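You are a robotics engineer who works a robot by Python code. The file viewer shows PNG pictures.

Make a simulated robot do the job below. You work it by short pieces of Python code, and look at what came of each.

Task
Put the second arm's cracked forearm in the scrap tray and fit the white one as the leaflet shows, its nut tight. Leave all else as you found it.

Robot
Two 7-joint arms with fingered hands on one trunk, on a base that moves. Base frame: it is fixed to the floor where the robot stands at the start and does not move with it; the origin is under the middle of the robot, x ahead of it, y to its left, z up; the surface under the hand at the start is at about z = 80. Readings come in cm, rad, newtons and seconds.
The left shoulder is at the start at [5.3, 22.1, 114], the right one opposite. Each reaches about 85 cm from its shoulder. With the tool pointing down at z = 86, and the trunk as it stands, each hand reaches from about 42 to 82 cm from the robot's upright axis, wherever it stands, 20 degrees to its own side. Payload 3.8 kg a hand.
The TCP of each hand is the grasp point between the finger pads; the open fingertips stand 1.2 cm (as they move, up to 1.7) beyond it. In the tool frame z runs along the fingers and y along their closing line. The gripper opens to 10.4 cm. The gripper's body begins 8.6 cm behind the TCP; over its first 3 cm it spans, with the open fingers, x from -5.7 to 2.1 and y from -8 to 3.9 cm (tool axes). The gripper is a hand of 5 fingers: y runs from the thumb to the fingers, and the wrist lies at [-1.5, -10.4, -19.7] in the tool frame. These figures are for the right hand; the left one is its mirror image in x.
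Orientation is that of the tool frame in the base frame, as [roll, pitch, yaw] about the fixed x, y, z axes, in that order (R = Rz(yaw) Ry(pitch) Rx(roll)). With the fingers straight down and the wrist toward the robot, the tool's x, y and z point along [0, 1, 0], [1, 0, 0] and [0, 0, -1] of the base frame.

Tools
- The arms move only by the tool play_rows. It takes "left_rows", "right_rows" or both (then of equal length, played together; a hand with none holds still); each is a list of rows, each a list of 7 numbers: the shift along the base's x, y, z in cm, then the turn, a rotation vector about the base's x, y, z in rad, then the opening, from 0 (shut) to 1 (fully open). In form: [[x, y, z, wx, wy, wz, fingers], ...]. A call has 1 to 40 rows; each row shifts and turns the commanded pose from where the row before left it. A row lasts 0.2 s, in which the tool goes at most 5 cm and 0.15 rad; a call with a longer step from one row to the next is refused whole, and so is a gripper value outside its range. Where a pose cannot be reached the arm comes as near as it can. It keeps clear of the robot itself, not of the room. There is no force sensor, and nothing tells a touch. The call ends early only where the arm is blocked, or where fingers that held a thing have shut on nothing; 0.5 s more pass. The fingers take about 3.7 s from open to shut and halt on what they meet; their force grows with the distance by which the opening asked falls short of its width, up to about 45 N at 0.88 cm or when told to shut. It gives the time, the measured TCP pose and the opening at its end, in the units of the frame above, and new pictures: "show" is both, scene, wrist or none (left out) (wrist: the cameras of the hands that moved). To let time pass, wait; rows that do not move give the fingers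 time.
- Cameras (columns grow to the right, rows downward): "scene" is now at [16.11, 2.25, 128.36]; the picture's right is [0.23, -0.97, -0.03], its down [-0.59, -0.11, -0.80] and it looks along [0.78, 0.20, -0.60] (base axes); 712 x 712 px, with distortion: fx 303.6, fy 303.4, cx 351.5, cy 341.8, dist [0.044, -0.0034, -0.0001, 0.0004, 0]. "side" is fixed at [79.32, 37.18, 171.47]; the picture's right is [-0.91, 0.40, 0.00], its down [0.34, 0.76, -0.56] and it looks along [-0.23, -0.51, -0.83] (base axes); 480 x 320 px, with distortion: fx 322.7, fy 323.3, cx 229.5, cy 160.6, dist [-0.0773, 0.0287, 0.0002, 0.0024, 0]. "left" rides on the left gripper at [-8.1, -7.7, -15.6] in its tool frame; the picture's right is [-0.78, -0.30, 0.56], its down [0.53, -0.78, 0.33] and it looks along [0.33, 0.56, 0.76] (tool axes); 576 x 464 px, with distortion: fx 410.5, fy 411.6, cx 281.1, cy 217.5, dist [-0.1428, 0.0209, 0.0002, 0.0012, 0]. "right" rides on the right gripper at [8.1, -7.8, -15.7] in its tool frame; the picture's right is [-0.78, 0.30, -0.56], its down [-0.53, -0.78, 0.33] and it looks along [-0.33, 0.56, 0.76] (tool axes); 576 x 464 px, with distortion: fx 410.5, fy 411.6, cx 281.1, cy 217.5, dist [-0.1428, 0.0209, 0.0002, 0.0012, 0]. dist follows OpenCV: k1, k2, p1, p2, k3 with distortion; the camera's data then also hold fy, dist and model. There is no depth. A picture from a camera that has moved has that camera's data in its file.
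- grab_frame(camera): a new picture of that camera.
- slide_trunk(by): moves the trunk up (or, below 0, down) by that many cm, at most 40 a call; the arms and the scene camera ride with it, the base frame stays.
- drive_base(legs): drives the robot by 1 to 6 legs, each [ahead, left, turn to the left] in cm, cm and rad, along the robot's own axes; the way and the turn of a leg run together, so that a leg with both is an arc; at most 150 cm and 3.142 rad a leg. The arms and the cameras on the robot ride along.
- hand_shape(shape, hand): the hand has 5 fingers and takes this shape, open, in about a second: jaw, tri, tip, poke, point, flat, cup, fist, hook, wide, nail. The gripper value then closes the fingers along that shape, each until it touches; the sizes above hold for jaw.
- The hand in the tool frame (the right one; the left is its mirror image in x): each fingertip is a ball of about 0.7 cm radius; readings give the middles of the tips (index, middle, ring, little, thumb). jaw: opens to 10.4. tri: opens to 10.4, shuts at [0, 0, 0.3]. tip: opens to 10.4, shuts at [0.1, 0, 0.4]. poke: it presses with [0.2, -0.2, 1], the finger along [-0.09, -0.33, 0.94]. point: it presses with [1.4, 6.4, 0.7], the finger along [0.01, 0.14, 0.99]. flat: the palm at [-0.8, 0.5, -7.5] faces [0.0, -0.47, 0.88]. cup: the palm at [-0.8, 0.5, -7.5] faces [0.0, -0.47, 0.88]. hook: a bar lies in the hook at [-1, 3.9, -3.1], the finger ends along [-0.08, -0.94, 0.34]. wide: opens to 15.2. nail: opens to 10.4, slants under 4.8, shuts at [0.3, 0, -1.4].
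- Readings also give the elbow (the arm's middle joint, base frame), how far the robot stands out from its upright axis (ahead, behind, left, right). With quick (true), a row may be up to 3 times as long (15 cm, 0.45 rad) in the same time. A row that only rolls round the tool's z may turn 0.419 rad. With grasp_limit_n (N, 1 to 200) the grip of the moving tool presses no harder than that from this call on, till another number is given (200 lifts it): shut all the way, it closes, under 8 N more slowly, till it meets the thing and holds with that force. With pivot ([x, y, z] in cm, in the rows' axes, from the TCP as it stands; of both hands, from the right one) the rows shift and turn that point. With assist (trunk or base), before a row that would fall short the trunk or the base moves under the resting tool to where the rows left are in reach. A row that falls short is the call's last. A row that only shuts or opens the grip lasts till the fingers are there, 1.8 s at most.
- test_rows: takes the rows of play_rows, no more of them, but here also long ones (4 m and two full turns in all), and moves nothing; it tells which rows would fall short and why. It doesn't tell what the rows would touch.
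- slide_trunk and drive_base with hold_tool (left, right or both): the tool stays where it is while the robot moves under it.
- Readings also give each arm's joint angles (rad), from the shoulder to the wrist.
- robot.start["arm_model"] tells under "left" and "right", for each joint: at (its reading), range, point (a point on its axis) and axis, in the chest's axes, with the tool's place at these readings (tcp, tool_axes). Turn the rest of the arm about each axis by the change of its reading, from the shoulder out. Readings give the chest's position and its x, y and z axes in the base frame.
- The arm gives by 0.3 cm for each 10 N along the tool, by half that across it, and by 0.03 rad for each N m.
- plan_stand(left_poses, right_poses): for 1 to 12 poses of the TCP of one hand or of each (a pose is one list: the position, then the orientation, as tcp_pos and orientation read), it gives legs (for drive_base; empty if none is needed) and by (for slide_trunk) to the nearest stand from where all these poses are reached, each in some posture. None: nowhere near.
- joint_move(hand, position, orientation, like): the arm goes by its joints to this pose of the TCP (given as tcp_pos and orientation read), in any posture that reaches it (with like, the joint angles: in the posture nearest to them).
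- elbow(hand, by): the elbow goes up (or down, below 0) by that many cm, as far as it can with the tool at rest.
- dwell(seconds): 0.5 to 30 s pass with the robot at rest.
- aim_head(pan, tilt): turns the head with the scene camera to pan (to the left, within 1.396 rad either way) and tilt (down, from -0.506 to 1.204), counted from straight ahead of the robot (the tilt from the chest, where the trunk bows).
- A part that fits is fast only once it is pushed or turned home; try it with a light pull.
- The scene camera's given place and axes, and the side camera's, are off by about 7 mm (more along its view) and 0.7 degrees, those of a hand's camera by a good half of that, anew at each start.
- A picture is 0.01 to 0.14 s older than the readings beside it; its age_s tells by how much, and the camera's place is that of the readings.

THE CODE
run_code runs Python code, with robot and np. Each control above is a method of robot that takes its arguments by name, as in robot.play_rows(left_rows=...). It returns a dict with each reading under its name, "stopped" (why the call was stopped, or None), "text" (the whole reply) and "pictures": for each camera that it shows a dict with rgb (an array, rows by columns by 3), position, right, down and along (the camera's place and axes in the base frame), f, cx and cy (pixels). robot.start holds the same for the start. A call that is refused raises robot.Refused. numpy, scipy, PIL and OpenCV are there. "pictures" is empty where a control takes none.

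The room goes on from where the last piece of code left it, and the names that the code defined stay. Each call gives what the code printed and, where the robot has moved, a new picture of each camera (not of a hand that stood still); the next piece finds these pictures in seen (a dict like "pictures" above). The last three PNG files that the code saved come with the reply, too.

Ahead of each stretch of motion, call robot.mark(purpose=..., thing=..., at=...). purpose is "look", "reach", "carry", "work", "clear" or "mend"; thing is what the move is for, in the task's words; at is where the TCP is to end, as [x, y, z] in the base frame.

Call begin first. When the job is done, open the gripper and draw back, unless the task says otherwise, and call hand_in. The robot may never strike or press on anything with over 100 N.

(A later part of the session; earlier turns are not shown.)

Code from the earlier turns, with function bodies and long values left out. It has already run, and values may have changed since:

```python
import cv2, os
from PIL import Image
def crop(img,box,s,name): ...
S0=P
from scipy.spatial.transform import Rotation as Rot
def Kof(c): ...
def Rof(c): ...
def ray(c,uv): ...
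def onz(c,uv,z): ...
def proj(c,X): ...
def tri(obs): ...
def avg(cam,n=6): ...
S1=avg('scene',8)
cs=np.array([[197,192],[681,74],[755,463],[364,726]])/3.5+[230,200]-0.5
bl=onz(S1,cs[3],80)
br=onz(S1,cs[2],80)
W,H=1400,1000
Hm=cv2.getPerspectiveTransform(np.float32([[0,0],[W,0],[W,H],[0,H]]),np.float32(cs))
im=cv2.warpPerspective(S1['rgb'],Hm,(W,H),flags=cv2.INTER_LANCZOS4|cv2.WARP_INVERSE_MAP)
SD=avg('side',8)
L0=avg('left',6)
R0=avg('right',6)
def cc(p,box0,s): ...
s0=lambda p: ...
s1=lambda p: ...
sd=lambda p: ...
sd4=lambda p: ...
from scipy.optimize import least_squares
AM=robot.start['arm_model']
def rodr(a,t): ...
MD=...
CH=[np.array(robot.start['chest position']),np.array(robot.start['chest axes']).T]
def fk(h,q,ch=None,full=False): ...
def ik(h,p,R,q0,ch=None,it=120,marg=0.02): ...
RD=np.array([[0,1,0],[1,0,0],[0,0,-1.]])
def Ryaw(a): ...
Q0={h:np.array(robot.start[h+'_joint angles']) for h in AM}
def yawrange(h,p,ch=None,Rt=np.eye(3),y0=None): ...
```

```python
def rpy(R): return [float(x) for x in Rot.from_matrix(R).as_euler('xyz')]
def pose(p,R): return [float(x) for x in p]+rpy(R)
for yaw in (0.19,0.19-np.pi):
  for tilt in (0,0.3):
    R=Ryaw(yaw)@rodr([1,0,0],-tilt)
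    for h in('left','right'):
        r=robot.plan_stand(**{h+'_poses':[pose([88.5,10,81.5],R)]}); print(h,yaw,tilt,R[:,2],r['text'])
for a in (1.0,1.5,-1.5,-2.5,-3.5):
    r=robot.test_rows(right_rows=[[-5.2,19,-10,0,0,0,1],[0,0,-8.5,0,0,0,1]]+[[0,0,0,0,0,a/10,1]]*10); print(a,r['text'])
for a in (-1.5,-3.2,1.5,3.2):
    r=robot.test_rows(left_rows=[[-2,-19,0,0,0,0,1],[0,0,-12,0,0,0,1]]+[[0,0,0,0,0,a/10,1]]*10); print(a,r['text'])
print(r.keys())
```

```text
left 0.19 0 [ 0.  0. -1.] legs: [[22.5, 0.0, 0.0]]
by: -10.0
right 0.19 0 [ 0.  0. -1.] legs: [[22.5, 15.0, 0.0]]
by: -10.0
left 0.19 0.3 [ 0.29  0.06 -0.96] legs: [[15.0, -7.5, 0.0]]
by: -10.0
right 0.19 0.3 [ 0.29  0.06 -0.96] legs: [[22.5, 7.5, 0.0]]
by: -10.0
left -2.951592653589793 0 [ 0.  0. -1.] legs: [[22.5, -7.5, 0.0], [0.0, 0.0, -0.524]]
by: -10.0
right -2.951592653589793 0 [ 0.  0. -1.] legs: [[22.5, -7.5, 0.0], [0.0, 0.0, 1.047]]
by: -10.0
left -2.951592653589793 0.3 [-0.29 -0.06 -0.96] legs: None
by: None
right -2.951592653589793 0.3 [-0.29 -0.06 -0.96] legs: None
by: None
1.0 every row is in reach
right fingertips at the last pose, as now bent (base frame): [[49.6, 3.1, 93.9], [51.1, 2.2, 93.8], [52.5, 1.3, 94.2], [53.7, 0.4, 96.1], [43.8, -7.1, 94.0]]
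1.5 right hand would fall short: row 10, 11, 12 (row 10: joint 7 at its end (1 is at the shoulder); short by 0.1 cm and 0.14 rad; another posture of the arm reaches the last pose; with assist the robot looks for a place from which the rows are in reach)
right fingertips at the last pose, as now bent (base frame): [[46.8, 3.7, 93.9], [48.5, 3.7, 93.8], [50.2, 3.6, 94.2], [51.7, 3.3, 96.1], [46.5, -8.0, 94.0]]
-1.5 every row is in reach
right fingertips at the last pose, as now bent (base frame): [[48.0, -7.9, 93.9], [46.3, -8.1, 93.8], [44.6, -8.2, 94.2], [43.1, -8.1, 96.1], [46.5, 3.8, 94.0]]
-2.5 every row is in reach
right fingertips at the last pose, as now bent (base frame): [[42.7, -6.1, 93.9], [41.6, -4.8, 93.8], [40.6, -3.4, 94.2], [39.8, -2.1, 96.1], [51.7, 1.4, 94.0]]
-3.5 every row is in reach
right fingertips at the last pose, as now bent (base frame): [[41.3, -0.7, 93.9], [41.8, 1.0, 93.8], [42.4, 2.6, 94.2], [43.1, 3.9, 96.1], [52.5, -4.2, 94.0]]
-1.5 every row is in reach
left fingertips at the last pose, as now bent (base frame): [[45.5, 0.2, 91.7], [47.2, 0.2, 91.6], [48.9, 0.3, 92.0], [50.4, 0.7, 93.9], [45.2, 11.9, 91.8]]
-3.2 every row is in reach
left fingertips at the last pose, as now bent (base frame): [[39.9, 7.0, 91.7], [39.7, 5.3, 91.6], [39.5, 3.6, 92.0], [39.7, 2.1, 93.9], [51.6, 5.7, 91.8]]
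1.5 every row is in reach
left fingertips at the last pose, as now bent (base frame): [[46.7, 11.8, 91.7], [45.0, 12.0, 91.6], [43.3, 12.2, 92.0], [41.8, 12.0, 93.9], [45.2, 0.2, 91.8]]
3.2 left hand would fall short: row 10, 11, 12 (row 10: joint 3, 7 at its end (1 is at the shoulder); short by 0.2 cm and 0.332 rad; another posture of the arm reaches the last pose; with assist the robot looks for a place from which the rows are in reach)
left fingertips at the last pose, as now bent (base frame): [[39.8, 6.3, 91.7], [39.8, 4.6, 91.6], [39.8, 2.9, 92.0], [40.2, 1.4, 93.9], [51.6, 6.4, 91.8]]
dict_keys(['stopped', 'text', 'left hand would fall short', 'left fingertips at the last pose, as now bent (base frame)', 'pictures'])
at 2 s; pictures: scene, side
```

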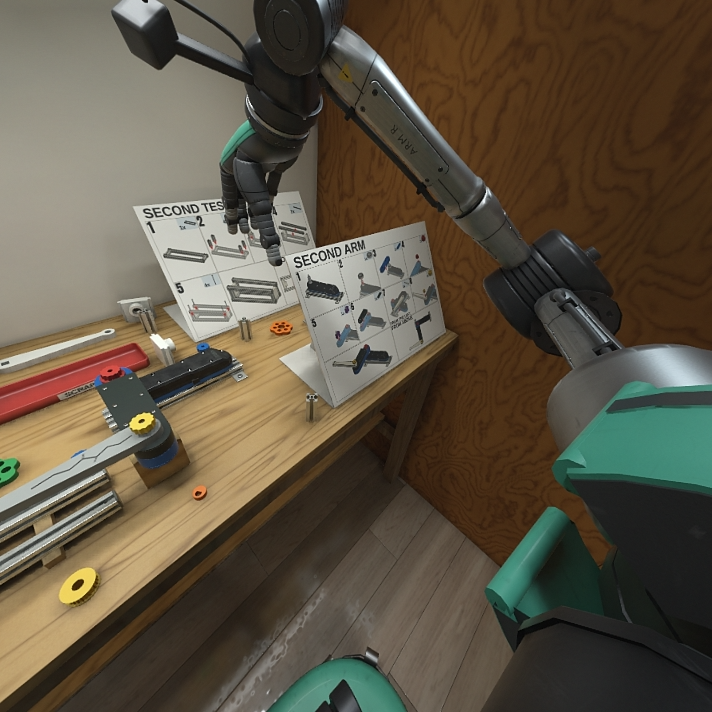

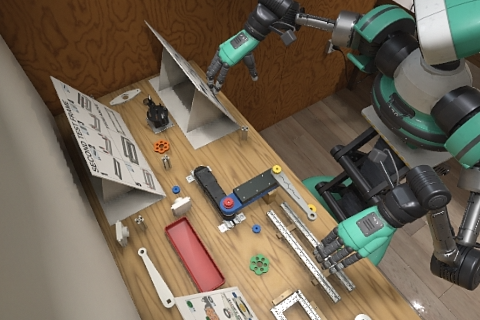

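```python
from scipy.spatial.transform import Slerp
LAST=dict(robot.start)
def Rm(o): return Rot.from_euler('xyz',o).as_matrix()
CMD={h:[np.array(robot.start[h+'_tcp_pos'],float),RD.copy(),1.0] for h in('left','right')}
def upd(r):
    LAST.update({k:v for k,v in r.items() if k!='pictures'}); return r
def meas(h): return np.array(LAST[h+'_tcp_pos'],float),Rm(LAST[h+'_orientation'])
def yawof(R): M=R@RD.T; return np.arctan2(M[1,0],M[0,0])
def stat(h):
    p,R=meas(h)
    print(h,'t',LAST['time'],'stop',LAST['stopped'],'pos',p,'err',p-CMD[h][0],'rerr(mrad)',np.round(1000*Rot.from_matrix(R@CMD[h][1].T).as_rotvec()),'yaw %.3f'%yawof(R),'open',LAST[h+'_opening'])
    print('   q',LAST[h+'_joint angles'],'elbow',LAST[h+'_elbow'],'chest',LAST['chest position'],'\n   tips',LAST[h+'_fingertips'])
def seg(p0,R0_,g0,p1,R1,g1,v=3.0,w=0.14,n=None,rv=None):
    dp=np.array(p1,float)-p0
    rv=Rot.from_matrix(R1@R0_.T).as_rotvec() if rv is None else np.array(rv,float)
    n=max(n or 1,int(np.ceil(np.linalg.norm(dp)/v)),int(np.ceil(np.linalg.norm(rv)/w)))
    return [[*(dp/n),*(rv/n),g0+(g1-g0)*(i+1)/n] for i in range(n)]
def apply(h,rows,pivot=None):
    p,R,g=CMD[h]; p=p.copy()
    pv=R.T@np.array(pivot,float) if pivot is not None else np.zeros(3)
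    for r in rows:
        c=p+R@pv+np.array(r[:3]); R=Rot.from_rotvec(r[3:6]).as_matrix()@R; p=c-R@pv; g=r[6]
    return [p,R,g]
def fl(rows): return [[float(x) for x in r] for r in rows]
def play(h,rows,quiet=False,**kw):
    r=upd(robot.play_rows(**{h+'_rows':fl(rows)},**kw))
    CMD[h]=apply(h,rows,kw.get('pivot'))
    if r['stopped'] or 'short' in r['text']: print('!!',r['text'])
    if not quiet: stat(h)
    return r
def path(h,wps,**kw):
    p,R,g=CMD[h]; rows=[]
    for wp in wps:
        p1=p if wp[0] is None else np.array(wp[0],float); R1=R if wp[1] is None else wp[1]; g1=g if wp[2] is None else wp[2]
        k=dict(kw); k.update(wp[3] if len(wp)>3 else {})
        rows+=seg(p,R,g,p1,R1,g1,**k); p,R,g=p1,R1,g1
    return rows
V={}
def snap(cam,name,n=4):
    c=avg(cam,n); c['cam']=cam
    for h in('left','right'):
        c[h+'_pose']=meas(h); c[h+'_tips']=np.array(LAST[h+'_fingertips'])
    V[name]=c; return c
for nm,c,cam in(('S0',dict(S0['scene']),'scene'),('S1',S1,'scene'),('SD',SD,'side'),('L0',L0,'left'),('R0',R0,'right')):
    c['cam']=cam; V[nm]=c
robot.mark(purpose="reach",thing="yellow nut of the forearm",at=[47.1,-2.1,100.5])
upd(robot.aim_head(pan=0.05,tilt=0.6))
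S2=snap('scene','S2',6)
upd(robot.hand_shape(shape='tri',hand='right')); stat('right')
rows=path('right',[([49,-9,106],Ryaw(-0.6),0.75)])
play('right',rows)
R1=snap('right','R1')
crop(S2['rgb'],(260,260,480,460),5,'a.png')
```

```text
right t 4.0 stop None pos [ 52.25 -21.2  112.68] err [-0.01 -0.01  0.  ] rerr(mrad) [-0.  1.  0.] yaw 0.000 open 10.22
   q [1.593, 0.908, -0.855, 1.904, -1.977, 1.765, -2.351] elbow [25.02, -43.87, 113.7] chest [1.4, 0.0, 114.64] 
   tips [[0.77, 5.78, 0.3], [-1.0, 5.94, 0.4], [-2.5, -0.71, -5.21], [-3.58, -0.9, -5.56], [0.0, -5.9, 0.22]]
right t 5.5 stop None pos [ 48.98  -8.89 106.08] err [-0.02  0.11  0.08] rerr(mrad) [-1. -5. -3.] yaw -0.603 open 7.96
   q [1.915, 0.571, -1.428, 1.929, -1.967, 1.96, -1.332] elbow [30.67, -35.45, 119.45] chest [1.33, 0.11, 114.5] 
   tips [[0.77, 4.64, 0.45], [-0.89, 4.4, 0.39], [-2.52, -0.74, -5.64], [-3.65, -0.77, -6.22], [0.01, -4.33, 0.39]]
at 5 s; pictures: scene, right, side, a.png
```

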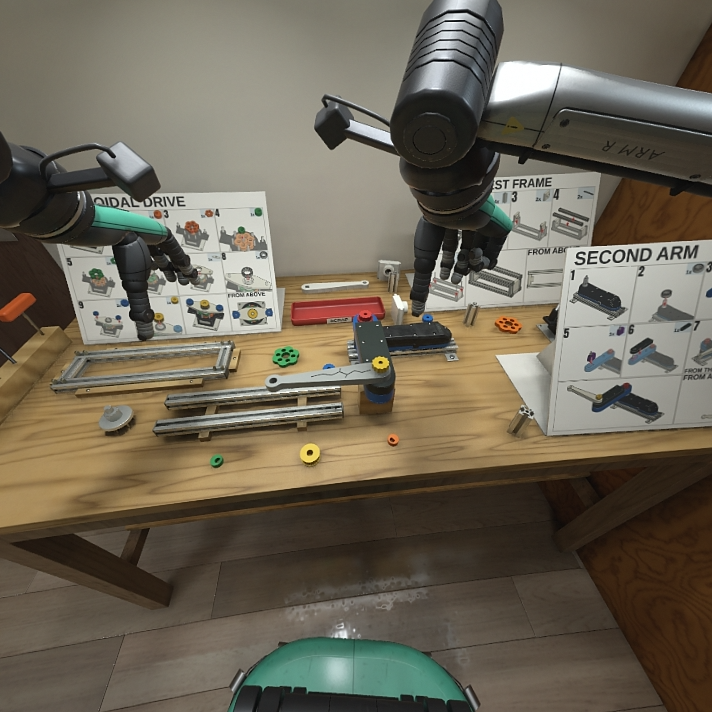

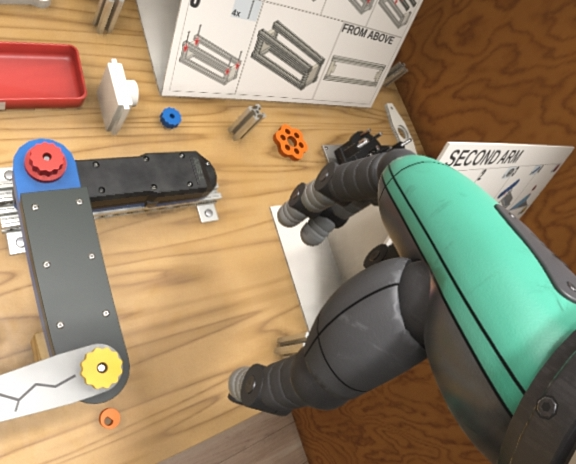

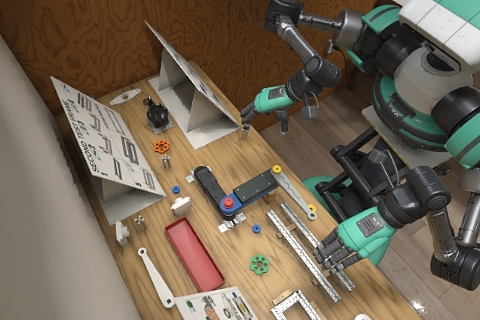

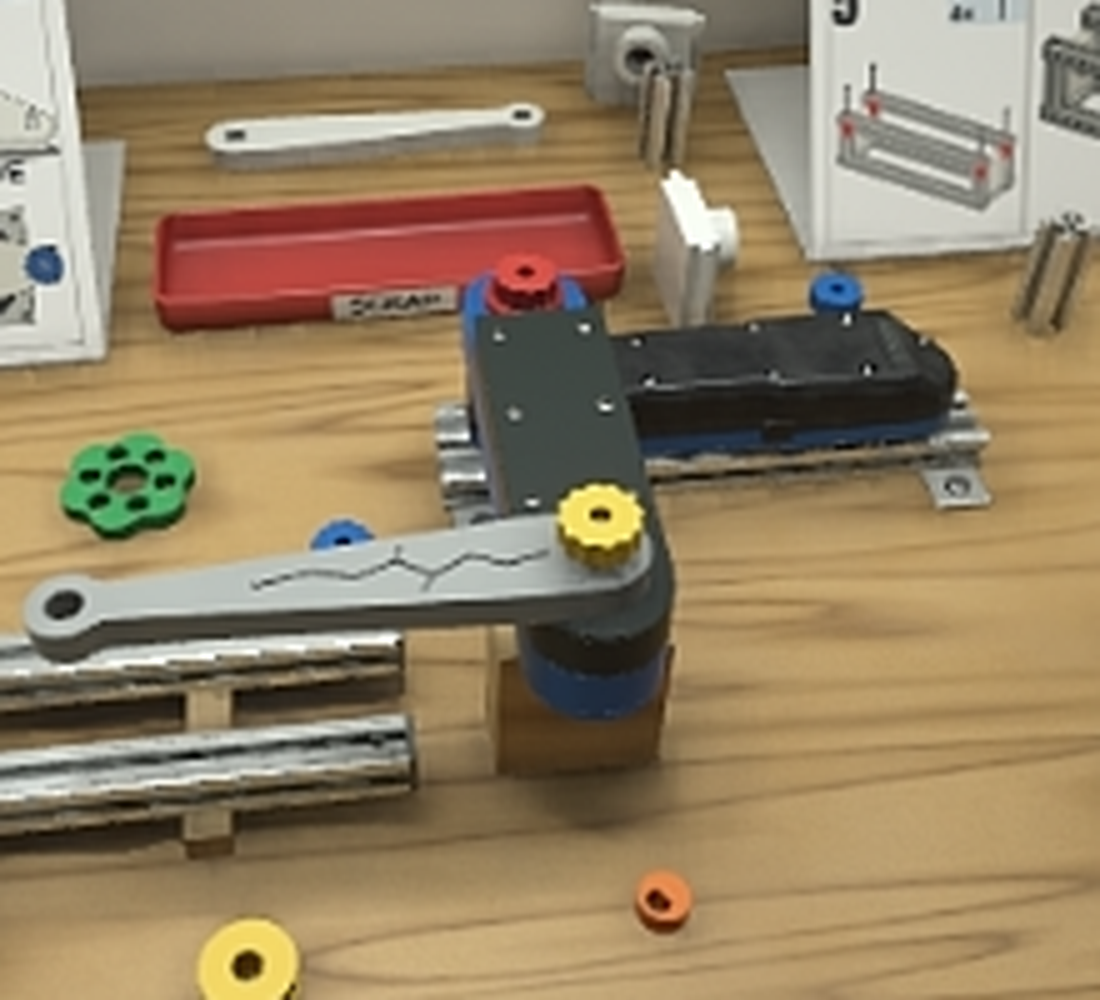

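```python
def play2(lrows,rrows,**kw):
    n=max(len(lrows),len(rrows))
    lrows=lrows+[[0]*6+[lrows[-1][6]]]*(n-len(lrows)); rrows=rrows+[[0]*6+[rrows[-1][6]]]*(n-len(rrows))
    r=upd(robot.play_rows(left_rows=fl(lrows),right_rows=fl(rrows),**kw))
    CMD['left']=apply('left',lrows); CMD['right']=apply('right',rrows)
    if r['stopped'] or 'short' in r['text']: print('!!',r['text'])
    stat('left');stat('right'); return r
S3=snap('scene','S3',4)
play2(path('left',[([47.75,32,104],None,None)],n=5),path('right',[([47.6,-4,101.5],Ryaw(-1.3),0.6)]))
R2=snap('right','R2'); L1=snap('left','L1')
crop(R2['rgb'],(0,130,360,464),3,'a.png')
crop(S3['rgb'],(540,230,712,440),5,'b.png')
```

```text
left t 7.0 stop None pos [ 47.67  31.95 104.05] err [-0.08 -0.05  0.05] rerr(mrad) [-0.  1.  0.] yaw 0.000 open 10.38
   q [0.714, 1.066, -0.066, 2.136, 1.063, -1.714, 0.525] elbow [15.36, 47.58, 103.45] chest [1.32, 0.1, 114.48] 
   tips [[-0.57, 5.87, 0.34], [1.14, 5.92, 0.4], [2.81, 5.95, 0.01], [4.32, 5.73, -1.91], [-0.01, -5.79, 0.18]]
right t 7.0 stop None pos [ 47.46  -4.06 101.56] err [-0.14 -0.06  0.06] rerr(mrad) [-4. -5.  0.] yaw -1.300 open 6.23
   q [2.098, 0.209, -1.773, 1.6, -1.541, 2.011, -0.569] elbow [32.4, -25.09, 123.95] chest [1.32, 0.1, 114.48] 
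   tips [[0.92, 3.7, 0.39], [-0.85, 3.79, 0.43], [-2.49, -0.78, -5.47], [-3.65, -0.77, -6.22], [-0.06, -3.94, 0.3]]
at 7 s; pictures: scene, right, left, side, a.png, b.png
```

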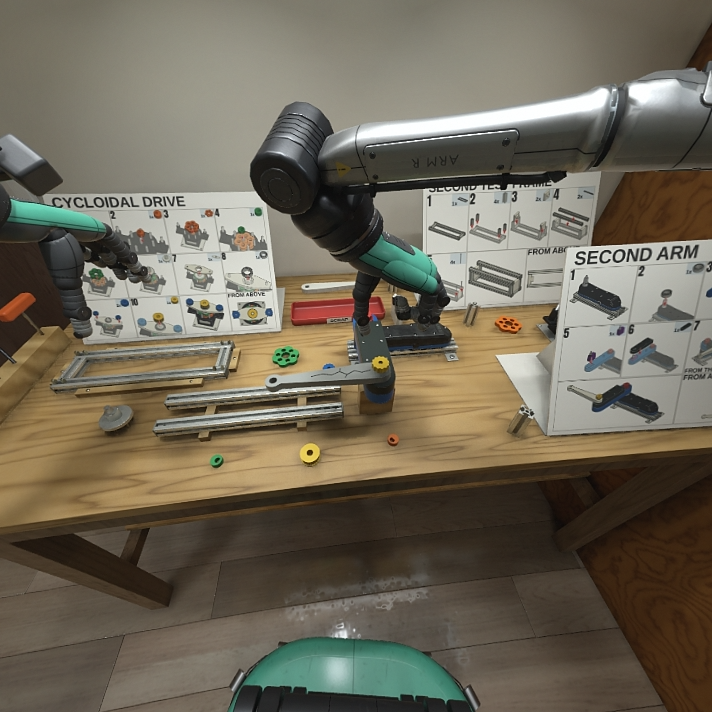

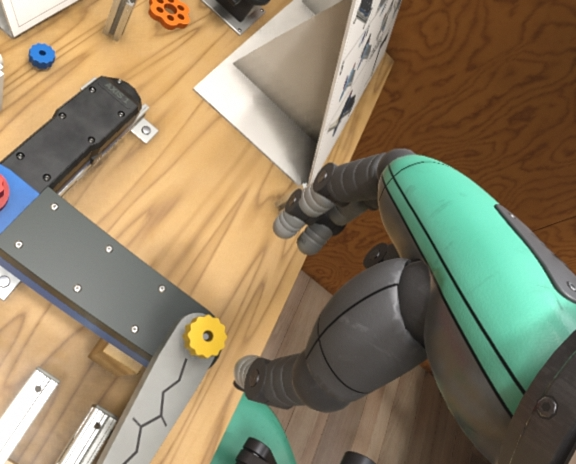

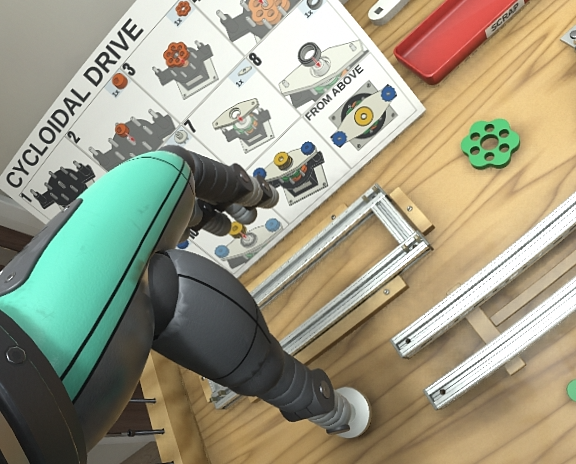

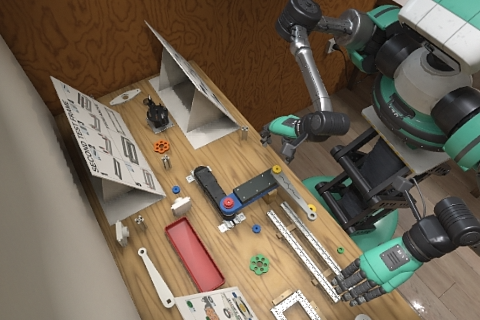

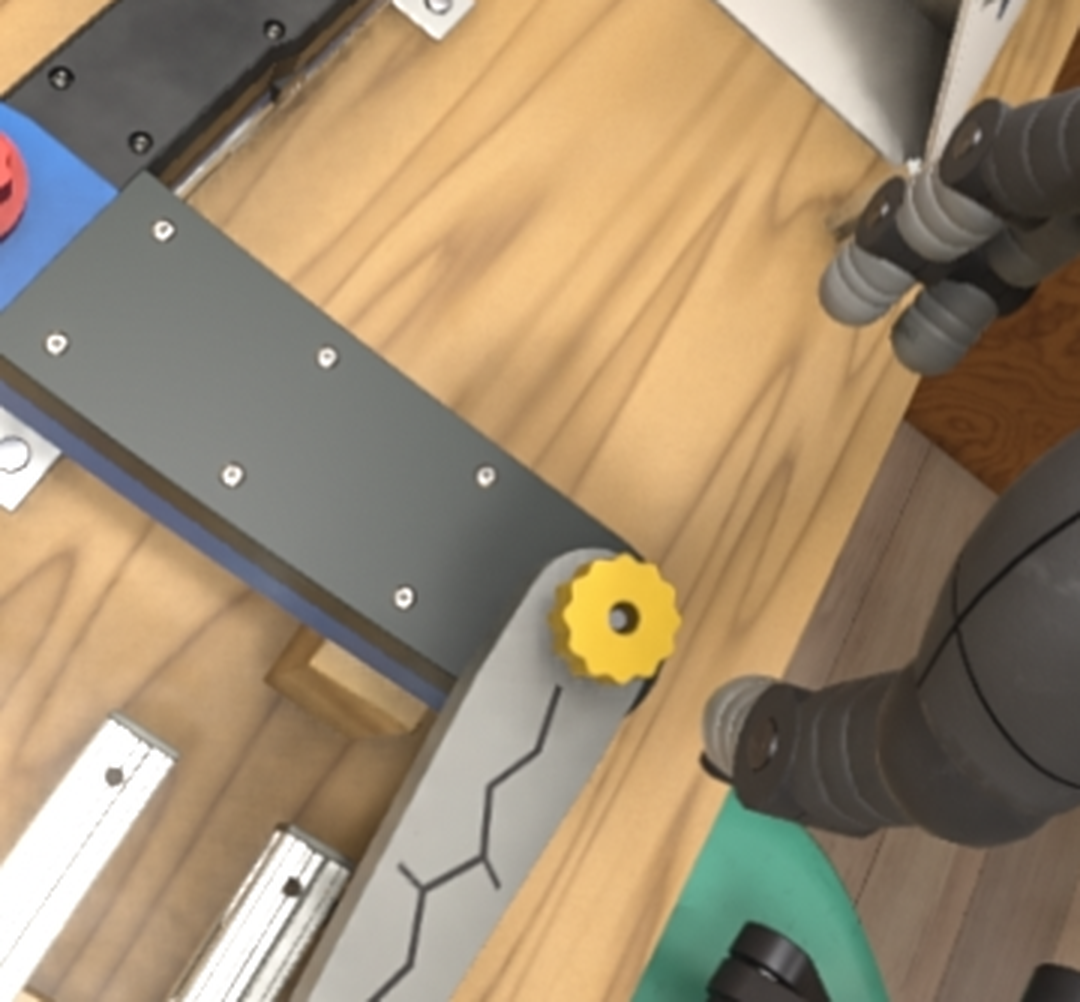

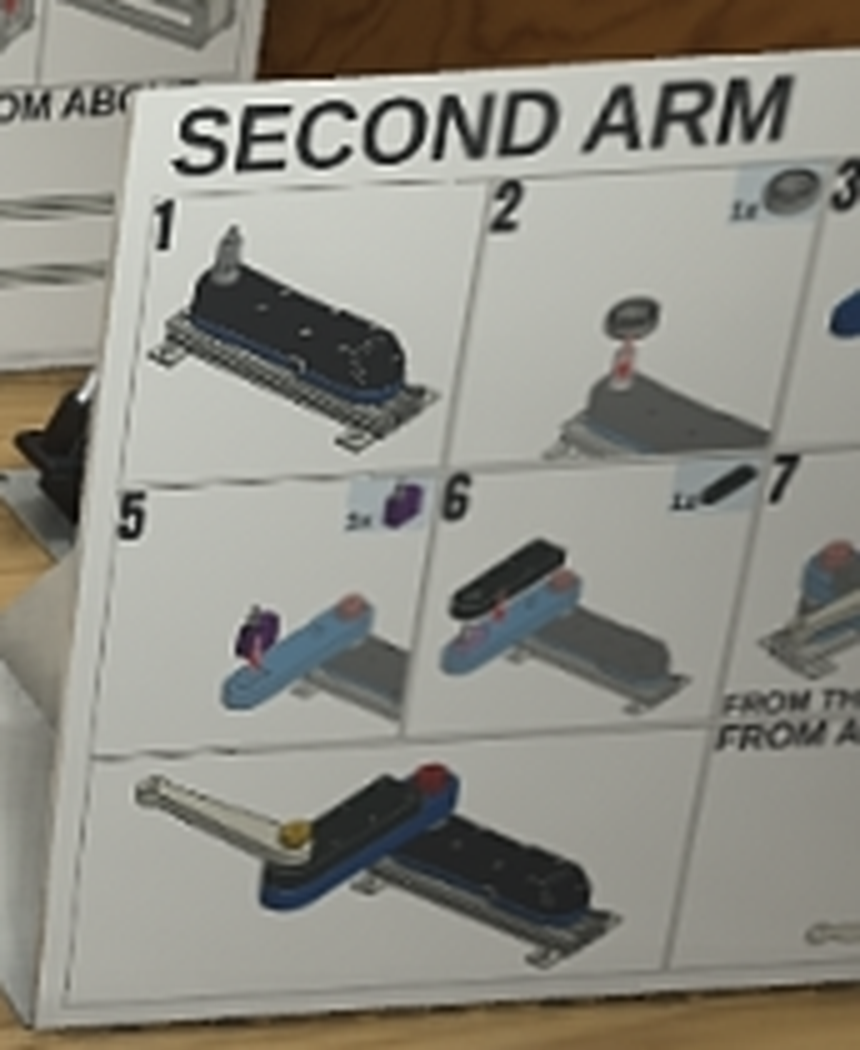

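```python
crop(R1['rgb'],(0,90,260,440),4,'a.png')
crop(R2['rgb'],(0,0,260,200),4,'b.png')
def overlay(c,pts,box,s,name,circ=None,lines=None):
    x0,y0,x1,y1=box
    im=np.array(Image.fromarray(c['rgb']).crop(box).resize((int((x1-x0)*s),int((y1-y0)*s)),Image.LANCZOS))
    T=lambda uv:(np.array(uv)+0.5-[x0,y0])*s
    for i,X in enumerate(pts):
        u=T(proj(c,X)); cv2.drawMarker(im,tuple(int(round(x)) for x in u),(255,0,255),cv2.MARKER_CROSS,10,1)
    for L in (lines or []):
        u=T(proj(c,np.array(L))); cv2.polylines(im,[np.round((u-0.5)*16).astype(np.int32)],False,(255,0,0),1,cv2.LINE_AA,4)
    if name: Image.fromarray(im).save(name)
    return im
def ball(c,X,r):
    d=X-c['position']; d/=np.linalg.norm(d); a=np.cross(d,[1,0,0.]);a/=np.linalg.norm(a);b=np.cross(d,a)
    return [X+r*(a*np.cos(t)+b*np.sin(t)) for t in np.linspace(0,2*np.pi,40)]
def ring(X,r): return [np.array(X)+r*np.array([np.cos(t),np.sin(t),0]) for t in np.linspace(0,2*np.pi,49)]
p,R=R2['right_pose']; tp=p+R2['right_tips'][[0,1,4]]@R.T
overlay(R2,tp,(180,160,380,420),4.5,'c.png',lines=[ball(R2,x,0.7) for x in tp])
for n in('R0','R1','R2'):
    c=V[n]
    if 'right_pose' in c:
        p,R=c['right_pose']; print(R.T@(c['position']-p),R.T@Rof(c))
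```

```text
[  8.18  -7.74 -15.58] [[-0.77 -0.54 -0.34]
 [ 0.3  -0.78  0.56]
 [-0.56  0.33  0.76]]
[  8.19  -7.86 -15.59] [[-0.78 -0.54 -0.33]
 [ 0.3  -0.78  0.56]
 [-0.56  0.33  0.76]]
at 7 s; pictures: a.png, b.png, c.png
```

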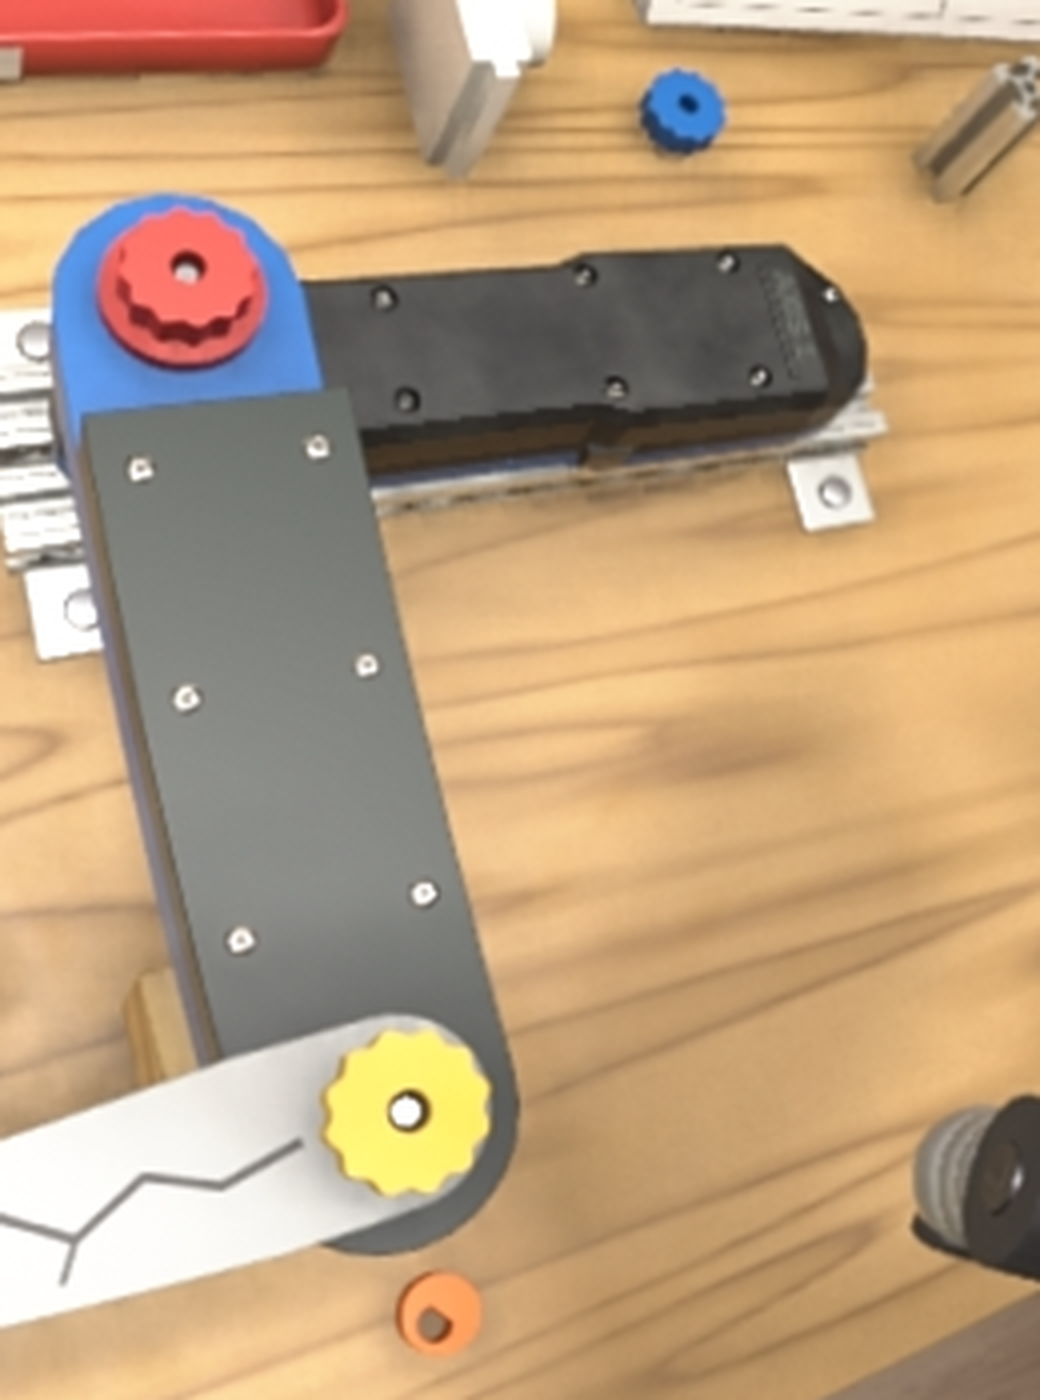

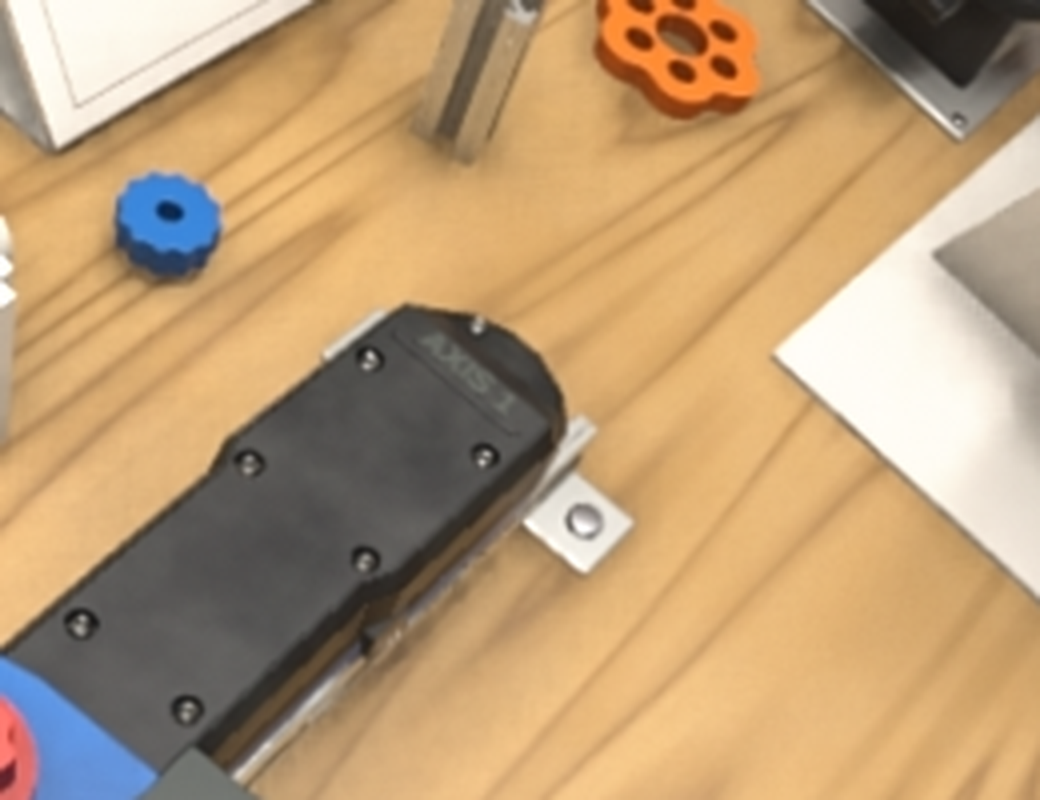

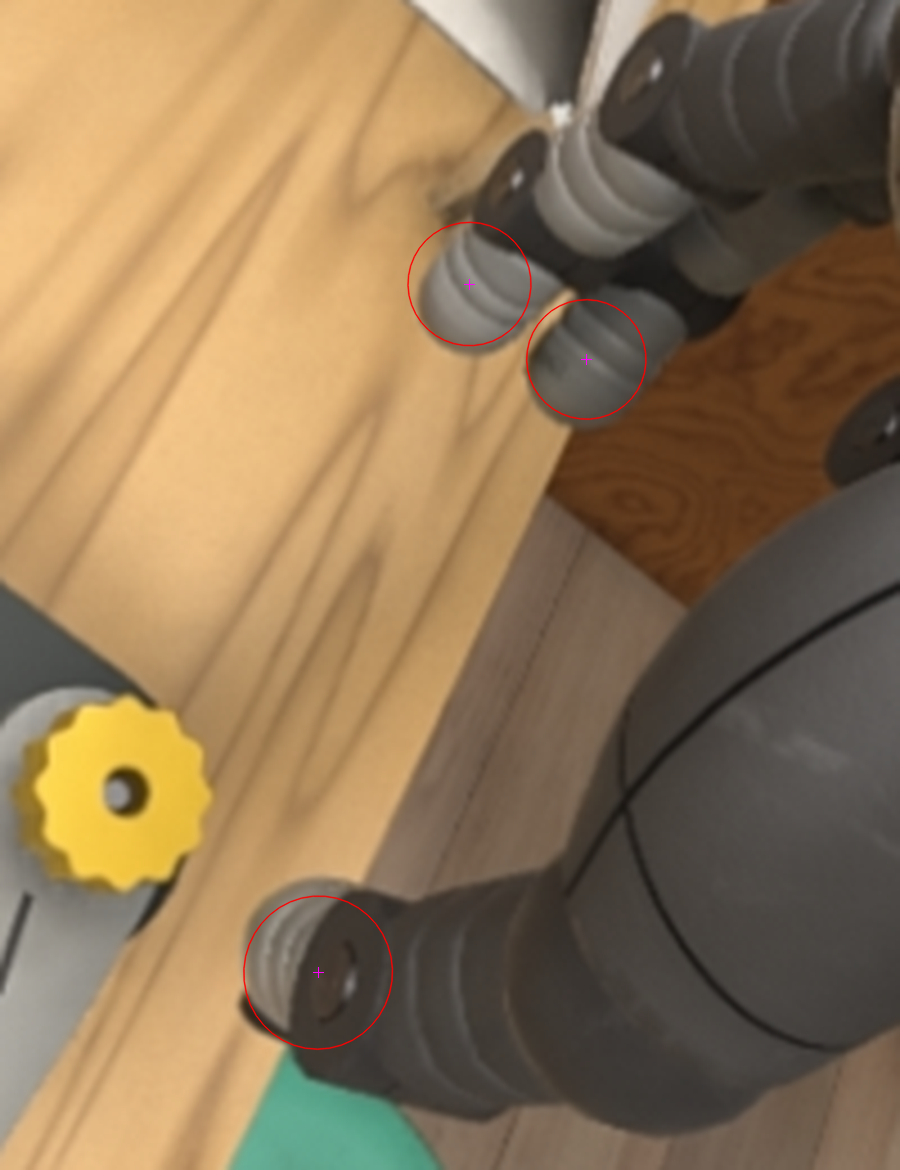

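```python
r=robot.grab_frame(camera='right'); print(r.keys(), r['text'])
print(r['pictures']['right']['position'],R2['position'])
# nominal mounts
MNT={}
for h in('left','right'):
    c=robot.start['pictures'][h]; p=np.array(robot.start[h+'_tcp_pos']); R=Rm(robot.start[h+'_orientation'])
    MNT[h]=(R.T@(c['position']-p),R.T@Rof(c)); print(MNT[h])
def tcp_of(c):
    t,Rc=MNT[c['cam']]; R=Rof(c)@Rc.T; return c['position']-R@t,R
for n in('R1','R2','L1'):
    p,R=tcp_of(V[n]); print(p,yawof(R),R[:,2]*1000)
OBS=[]
def add(view,box,s,**kw):
    for k,p in kw.items():
        OBS[:]=[o for o in OBS if not(o[0]==view and o[1]==k)]
        OBS.append((view,k,cc(p,box,s) if box is not None else np.array(p,float)))
add('R1',(0,90),4,nut=(408,1112),red=(188,267),blue=(688,103),a1=(141,469),a2=(317,446),a3=(186,698),a4=(366,664),a5=(240,940),a6=(423,893),
    b1=(384,298),b2=(406,399),b3=(584,274),b4=(616,387),b5=(728,262),b6=(760,376),tab=(834,491),k1=(301,1142),k2=(221,1187),k3=(145,1177),k4=(75,1240),k5=(63,1284))
add('R2',(0,0),4,blue=(170,210),b1=(81,623),b2=(187,709),b3=(248,463),b4=(365,559),b5=(370,358),b6=(484,455),tab=(584,520),orange=(681,35),lf=(774,356),lf2=(55,152))
add('R2',(0,130),3,a1=(56,343),a2=(163,229),a3=(232,475),a4=(326,356),a5=(403,597),a6=(486,476),k1=(559,687),k2=(539,749),k3=(490,789),k4=(484,857),k5=(498,887))
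add('R2',(180,160),4.5,nut=(126,791))
add('R0',(0,0),4,red=(62,496),blue=(681,678),a2=(37,657),b1=(259,643),b2=(216,720),b3=(437,718),b4=(393,811),b5=(569,777),b6=(529,876),tab=(592,1043),wtip=(526,151),lf2=(703,608))
add('R0',None,1,orange=(275,249),lf=(213.5,292))
add('R1',None,1,orange=(291,141),lf=(270.5,206.5))
add('S2',(260,260),5,nut=(600,514),red=(525,272),blue=(837,289),a1=(499,336),a2=(585,328),a3=(514,413),a4=(605,406),a5=(533,502),tab=(957,486),ctip=(63,604),wsq=(235,135),wtip=(521,115),green=(127,478),blue2=(342,541),k4=(432,574),k1=(548,552))
add('S0',(300,290),4,nut=(552,479),red=(491,263),blue=(753,297),a1=(467,314),a2=(541,315),a3=(478,381),a4=(556,384),a5=(490,459),tab=(862,481),ctip=(109,499),wsq=(258,130),wtip=(487,130),green=(154,394),blue2=(321,466))
add('S1',(0,320),4.5,nut=(637,455),red=(494,229),blue=(913,119),a1=(472,309),a2=(588,261),a3=(517,386),a4=(637,335),a5=(567,471),a6=(691,412),tab=(1080,251),wsq=(23,196),wtip=(486,51),k4=(435,615),k1=(592,520))
add('SD',(180,150),7,nut=(679,131),red=(340,364),a1=(448,332),a2=(405,276),a3=(539,285),a4=(496,227),a5=(626,236),a6=(577,179),ctip=(927,459),blue2=(536,548),tab2=(305,546),tab3=(431,465))
add('SD',(120,130),4,wsq=(196,687),wtip=(89,486),blue=(224,237),green=(558,536),orange=(167,65),lf=(304,77))
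add('L0',(316,0),3.5,wsq=(80,148),green=(406,632),blue2=(774,528),ctip=(851,957),tab2=(717,252),tab3=(898,375),red=(835,4),lf3=(212,511),w1=(137,854))
add('R1',(0,90),4,tab2=(37,341))
add('L1',None,1,wsq=(378,11.5),green=(489.5,142),lf3=(425,111.5),w1=(409,206))
CAL={k:np.zeros(6) for k in('scene','side','left','right')}; DV={}; PT={}
def cal(c,e=None,d=None):
    e=CAL[c['cam']] if e is None else e
    R=Rof(c); p=c['position']+R@e[:3]; R=R@Rot.from_rotvec(e[3:]).as_matrix()
    if d is not None: p=p+d[:3]; R=Rot.from_rotvec(d[3:]).as_matrix()@R
    o=dict(c); o['position']=p; o['right'],o['down'],o['along']=R.T; return o
def C(n): return cal(V[n],d=DV.get(n))
def fproj(c,p,R,X):
    Xc=(X-p)@R; x=Xc[:,0]/Xc[:,2]; y=Xc[:,1]/Xc[:,2]; k1,k2,p1,p2,k3=c['dist']; r2=x*x+y*y; f=1+k1*r2+k2*r2*r2
    return np.c_[c['f']*(x*f+2*p1*x*y+p2*(r2+2*x*x))+c['cx'],c['fy']*(y*f+p1*(r2+2*y*y)+2*p2*x*y)+c['cy']]
FIX=[]  # (view, X, uv, sigma)
GROUPS=[['a1','a2','a3','a4','a5','a6'],['b1','b2','b3','b4','b5','b6'],['k1','k2','k3','k4','k5','ctip'],['wsq','wtip'],['tab','tab2','tab3'],['blue','blue2'],['green','orange']]
def BA(show=()):
    from collections import Counter
    cnt=Counter(o[1] for o in OBS); names=[k for k in cnt if cnt[k]>1]; views=sorted({o[0] for o in OBS}); cams=list(CAL)
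    for k in names:
        if k not in PT: PT[k]=tri([(C(v),uv) for v,n,uv in OBS if n==k])[0]
    x0=np.r_[np.concatenate([CAL[k] for k in cams]),np.concatenate([DV.get(v,np.zeros(6)) for v in views]),np.concatenate([PT[k] for k in names])]
    ob={v:([names.index(o[1]) for o in OBS if o[0]==v and o[1] in names],np.array([o[2] for o in OBS if o[0]==v and o[1] in names])) for v in views}
    Rs={v:Rof(V[v]) for v in views}; n0=24+6*len(views)
    def res(x,rep=False):
        X=x[n0:].reshape(-1,3); out=[]
        for i,v in enumerate(views):
            c=V[v]; e=x[6*cams.index(c['cam']):][:6]; d=x[24+6*i:][:6]
            p=c['position']+Rs[v]@e[:3]+d[:3]; R=cv2.Rodrigues(d[3:].copy())[0]@Rs[v]@cv2.Rodrigues(e[3:].copy())[0]
            rr=fproj(c,p,R,X[ob[v][0]])-ob[v][1]
            if rep: print(v,'rms %.2f'%np.sqrt((rr**2).mean()),[(names[j],np.round(q,1)) for j,q in zip(ob[v][0],rr) if np.abs(q).max()>0.9],d[:3],d[3:]*1000)
            out+=[rr.ravel()/0.35,d[:3]/0.03,d[3:]/0.001]
            for vv,XX,uv,sg in FIX:
                if vv==v:
                    q=(fproj(c,p,R,XX[None])[0]-uv); out.append(q/sg)
                    if rep: print('   fix',q)
        for i,k in enumerate(cams):
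            s=(0.5,0.008) if k in('scene','side') else (0.28,0.005)
            out+=[x[6*i:6*i+3]/s[0],x[6*i+3:6*i+6]/s[1]]
        for g in GROUPS:
            z=np.array([X[names.index(k),2] for k in g if k in names])
            if len(z)>1: out.append((z-z.mean())/0.03)
        return np.concatenate(out)
    s=least_squares(res,x0,loss='soft_l1',f_scale=2,x_scale='jac'); x=s.x; res(x,True)
    sd=np.sqrt(np.diag(np.linalg.inv(s.jac.T@s.jac)))
    for i,k in enumerate(cams): CAL[k]=x[6*i:6*i+6]; print(k,CAL[k][:3],CAL[k][3:]*1000,'sd',sd[6*i:6*i+3],sd[6*i+3:6*i+6]*1000)
    for i,v in enumerate(views): DV[v]=x[24+6*i:][:6]
    for i,k in enumerate(names):
        PT[k]=x[n0+3*i:][:3]
        if k in show or show=='all': print(k,PT[k],sd[n0+3*i:][:3])
BA('all')
```

```text
dict_keys(['stopped', 'text', 'taken', 'pictures']) taken
[ 53.16   5.77 117.14] [ 53.16   5.77 117.14]
(array([ -8.15,  -7.77, -15.65]), array([[-0.78,  0.54,  0.33],
       [-0.3 , -0.78,  0.55],
       [ 0.56,  0.33,  0.76]]))
(array([  8.25,  -7.85, -15.76]), array([[-0.78, -0.53, -0.33],
       [ 0.3 , -0.78,  0.55],
       [-0.56,  0.33,  0.76]]))
[ 49.03  -9.06 105.94] -0.6011359972877321 [   3.75   -4.36 -999.98]
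[ 47.4   -4.13 101.43] -1.2973269316174667 [   4.19   -7.41 -999.96]
[ 47.55  32.14 104.12] 0.0013070446201390387 [    1.66     0.25 -1000.  ]
L0 rms 0.27 [] [ 0.    0.01 -0.  ] [0.96 0.04 0.58]
L1 rms 0.40 [] [-0.01 -0.01  0.  ] [-0.94 -0.04 -0.85]
R0 rms 0.21 [] [ 0.   -0.01 -0.01] [-0.31  0.01  1.06]
R1 rms 0.20 [] [0. 0. 0.] [ 0.09  0.35 -1.  ]
R2 rms 0.18 [] [0.01 0.01 0.01] [-0.28 -0.44 -0.  ]
S0 rms 0.20 [] [ 0.  0. -0.] [ 0.1   0.38 -0.04]
S1 rms 0.17 [] [-0.   -0.01 -0.  ] [-0.34 -0.06  0.07]
S2 rms 0.21 [] [-0.  0.  0.] [-0.04 -0.1  -0.11]
SD rms 0.31 [] [-0. -0. -0.] [ 0.03 -0.05 -0.  ]
scene [0.38 0.42 0.51] [ 1.02 11.52 -0.27] sd [0.1  0.21 0.14] [2.37 1.8  1.55]
side [ 0.06 -0.22  0.15] [-3.02 -1.58  1.25] sd [0.34 0.34 0.28] [3.55 3.6  2.58]
left [ 0.33  0.11 -0.67] [3.1  1.55 4.87] sd [0.16 0.15 0.2 ] [2.71 2.73 3.16]
right [-0.39  0.09 -0.28] [ 0.65  2.1  -1.94] sd [0.14 0.1  0.18] [1.92 1.64 1.8 ]
nut [47.12 -2.75 93.79] [0.06 0.05 0.25]
red [63.21 -0.48 90.39] [0.07 0.06 0.26]
blue [ 74.86 -15.73  80.92] [0.1  0.09 0.29]
a1 [58.83  0.45 90.88] [0.06 0.06 0.26]
a2 [59.32 -2.7  90.91] [0.06 0.06 0.26]
a3 [54.59 -0.18 90.89] [0.06 0.06 0.26]
a4 [55.08 -3.34 90.88] [0.06 0.06 0.26]
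a5 [50.36 -0.82 90.88] [0.06 0.05 0.25]
a6 [50.82 -3.99 90.89] [0.06 0.06 0.26]
b1 [65.26 -5.33 85.46] [0.07 0.07 0.27]
b2 [62.71 -5.7  85.47] [0.06 0.06 0.27]
b3 [ 66.28 -10.29  85.46] [0.07 0.07 0.27]
b4 [ 63.22 -10.77  85.47] [0.07 0.07 0.27]
b5 [ 66.97 -14.23  85.47] [0.07 0.08 0.27]
b6 [ 63.73 -14.72  85.46] [0.07 0.07 0.27]
tab [ 62.6  -19.25  79.98] [0.08 0.08 0.28]
k1 [46.9 -1.3 92.2] [0.06 0.05 0.25]
k2 [46.41 -0.07 92.16] [0.06 0.06 0.25]
k3 [46.73  1.1  92.15] [0.06 0.06 0.25]
k4 [45.97  2.17 92.16] [0.06 0.06 0.25]
k5 [45.37  2.41 92.15] [0.06 0.06 0.25]
orange [ 73.98 -34.63  80.22] [0.12 0.14 0.3 ]
lf [ 63.62 -28.84  79.52] [0.09 0.13 0.31]
lf2 [ 78.5  -15.15  79.68] [0.14 0.11 0.32]
wtip [90.61 -0.31 80.48] [0.16 0.1  0.32]
ctip [44.58 13.04 92.1 ] [0.07 0.07 0.25]
wsq [87.84 15.63 80.46] [0.16 0.1  0.32]
green [61.18 16.23 80.25] [0.09 0.08 0.3 ]
blue2 [57.3   6.58 80.94] [0.08 0.07 0.29]
tab2 [66.3   2.02 79.99] [0.08 0.07 0.29]
tab3 [59.52  0.97 79.98] [0.08 0.08 0.29]
lf3 [70.09 19.25 78.87] [0.33 0.1  0.51]
w1 [59.54 26.54 80.97] [0.26 0.13 0.53]
at 7 s; pictures: none, as the robot has not moved
```

```python
MNT['right']=(np.array([8.14,-7.8,-15.66]),MNT['right'][1]); MNT['left']=(np.array([-8.1,-7.73,-15.6]),MNT['left'][1])
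for n in('R0','L0'):
    for h in('left','right'): V[n][h+'_tips']=np.array(robot.start[h+'_fingertips'])
S4=snap('scene','S4',6)
p,R=tcp_of(V['R2']); tp=p+R2['right_tips'][[0,1,4]]@R.T
FIX[:]=[('R2',tp[0],cc((474,293),(180,160),4.5),2.0),('R2',tp[1],cc((585,369),(180,160),4.5),2.0),('R2',tp[2],cc((318,955),(180,160),4.5),2.0)]
BA(('nut','lf','lf2','k1','a1','wsq','wtip','ctip'))
ims=[]
for n,h,box in(('R0','right',(190,160,390,450)),('R1','right',(190,160,390,450)),('L0','left',(180,160,380,450))):
    p,R=tcp_of(V[n]); tp=p+V[n][h+'_tips'][[0,1,4]]@R.T; c=C(n)
    ims.append(overlay(c,tp,box,3,None,lines=[ball(c,x,0.65) for x in tp]))
Image.fromarray(np.hstack(ims)).save('a.png')
p,R=tcp_of(V['R2']); tp=p+R2['right_tips']@R.T; c=C('S4')
i1=overlay(c,tp,(330,260,470,400),6,None,lines=[ball(c,x,0.65) for x in tp]+[ring(PT['nut'],1.25)])
p,R=tcp_of(V['R1']); tp=p+R1['right_tips']@R.T; c=C('S3')
i2=overlay(c,tp,(390,200,530,340),6,None,lines=[ball(c,x,0.65) for x in tp])
Image.fromarray(np.hstack([i1,i2])).save('b.png')
p,R=tcp_of(V['L0']); tp=p+V['L0']['left_tips']@R.T; c=C('S2')
i2=overlay(c,tp,(100,220,230,350),6,'c.png',lines=[ball(c,x,0.65) for x in tp])
```

```text
L0 rms 0.27 [] [0.   0.01 0.  ] [ 1.04 -0.01  0.65]
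L1 rms 0.40 [] [-0.01 -0.02  0.  ] [-1.04 -0.03 -0.91]
R0 rms 0.21 [] [ 0.   -0.   -0.02] [-0.21  0.2   1.15]
R1 rms 0.20 [] [-0.  0.  0.] [ 0.    0.4  -1.02]
R2 rms 0.18 [] [0.01 0.   0.02] [-0.46 -0.49 -0.02]
   fix [-0.32 -0.66]
   fix [ 0.25 -1.3 ]
   fix [2.   0.42]
S0 rms 0.20 [] [ 0.  0. -0.] [ 0.03  0.34 -0.04]
S1 rms 0.17 [] [ 0.   -0.01  0.  ] [-0.31 -0.25  0.11]
S2 rms 0.21 [] [-0.01  0.    0.  ] [-0.11  0.05 -0.13]
SD rms 0.31 [] [-0. -0.  0.] [ 0.01 -0.04  0.  ]
scene [0.41 0.11 0.31] [ 1.41 11.29 -0.4 ] sd [0.1  0.14 0.09] [2.33 1.8  1.55]
side [ 0.1  -0.38 -0.02] [-1.97 -1.9   0.9 ] sd [0.34 0.33 0.27] [3.58 3.6  2.57]
left [ 0.19 -0.02 -0.96] [3.87 1.33 3.74] sd [0.14 0.13 0.14] [2.7  2.71 3.06]
right [-0.13 -0.05 -0.58] [ 0.89  2.01 -2.47] sd [0.07 0.07 0.1 ] [1.92 1.61 1.77]
nut [47.12 -2.78 94.24] [0.05 0.05 0.12]
a1 [58.81  0.42 91.33] [0.05 0.05 0.13]
k1 [46.9  -1.33 92.65] [0.05 0.05 0.12]
lf [ 63.61 -28.82  80.  ] [0.09 0.13 0.21]
lf2 [ 78.47 -15.14  80.15] [0.13 0.11 0.23]
wtip [90.52 -0.33 80.98] [0.15 0.1  0.2 ]
ctip [44.58 12.98 92.56] [0.07 0.06 0.13]
wsq [87.75 15.58 80.96] [0.15 0.1  0.2 ]
at 7 s; pictures: a.png, b.png, c.png
```

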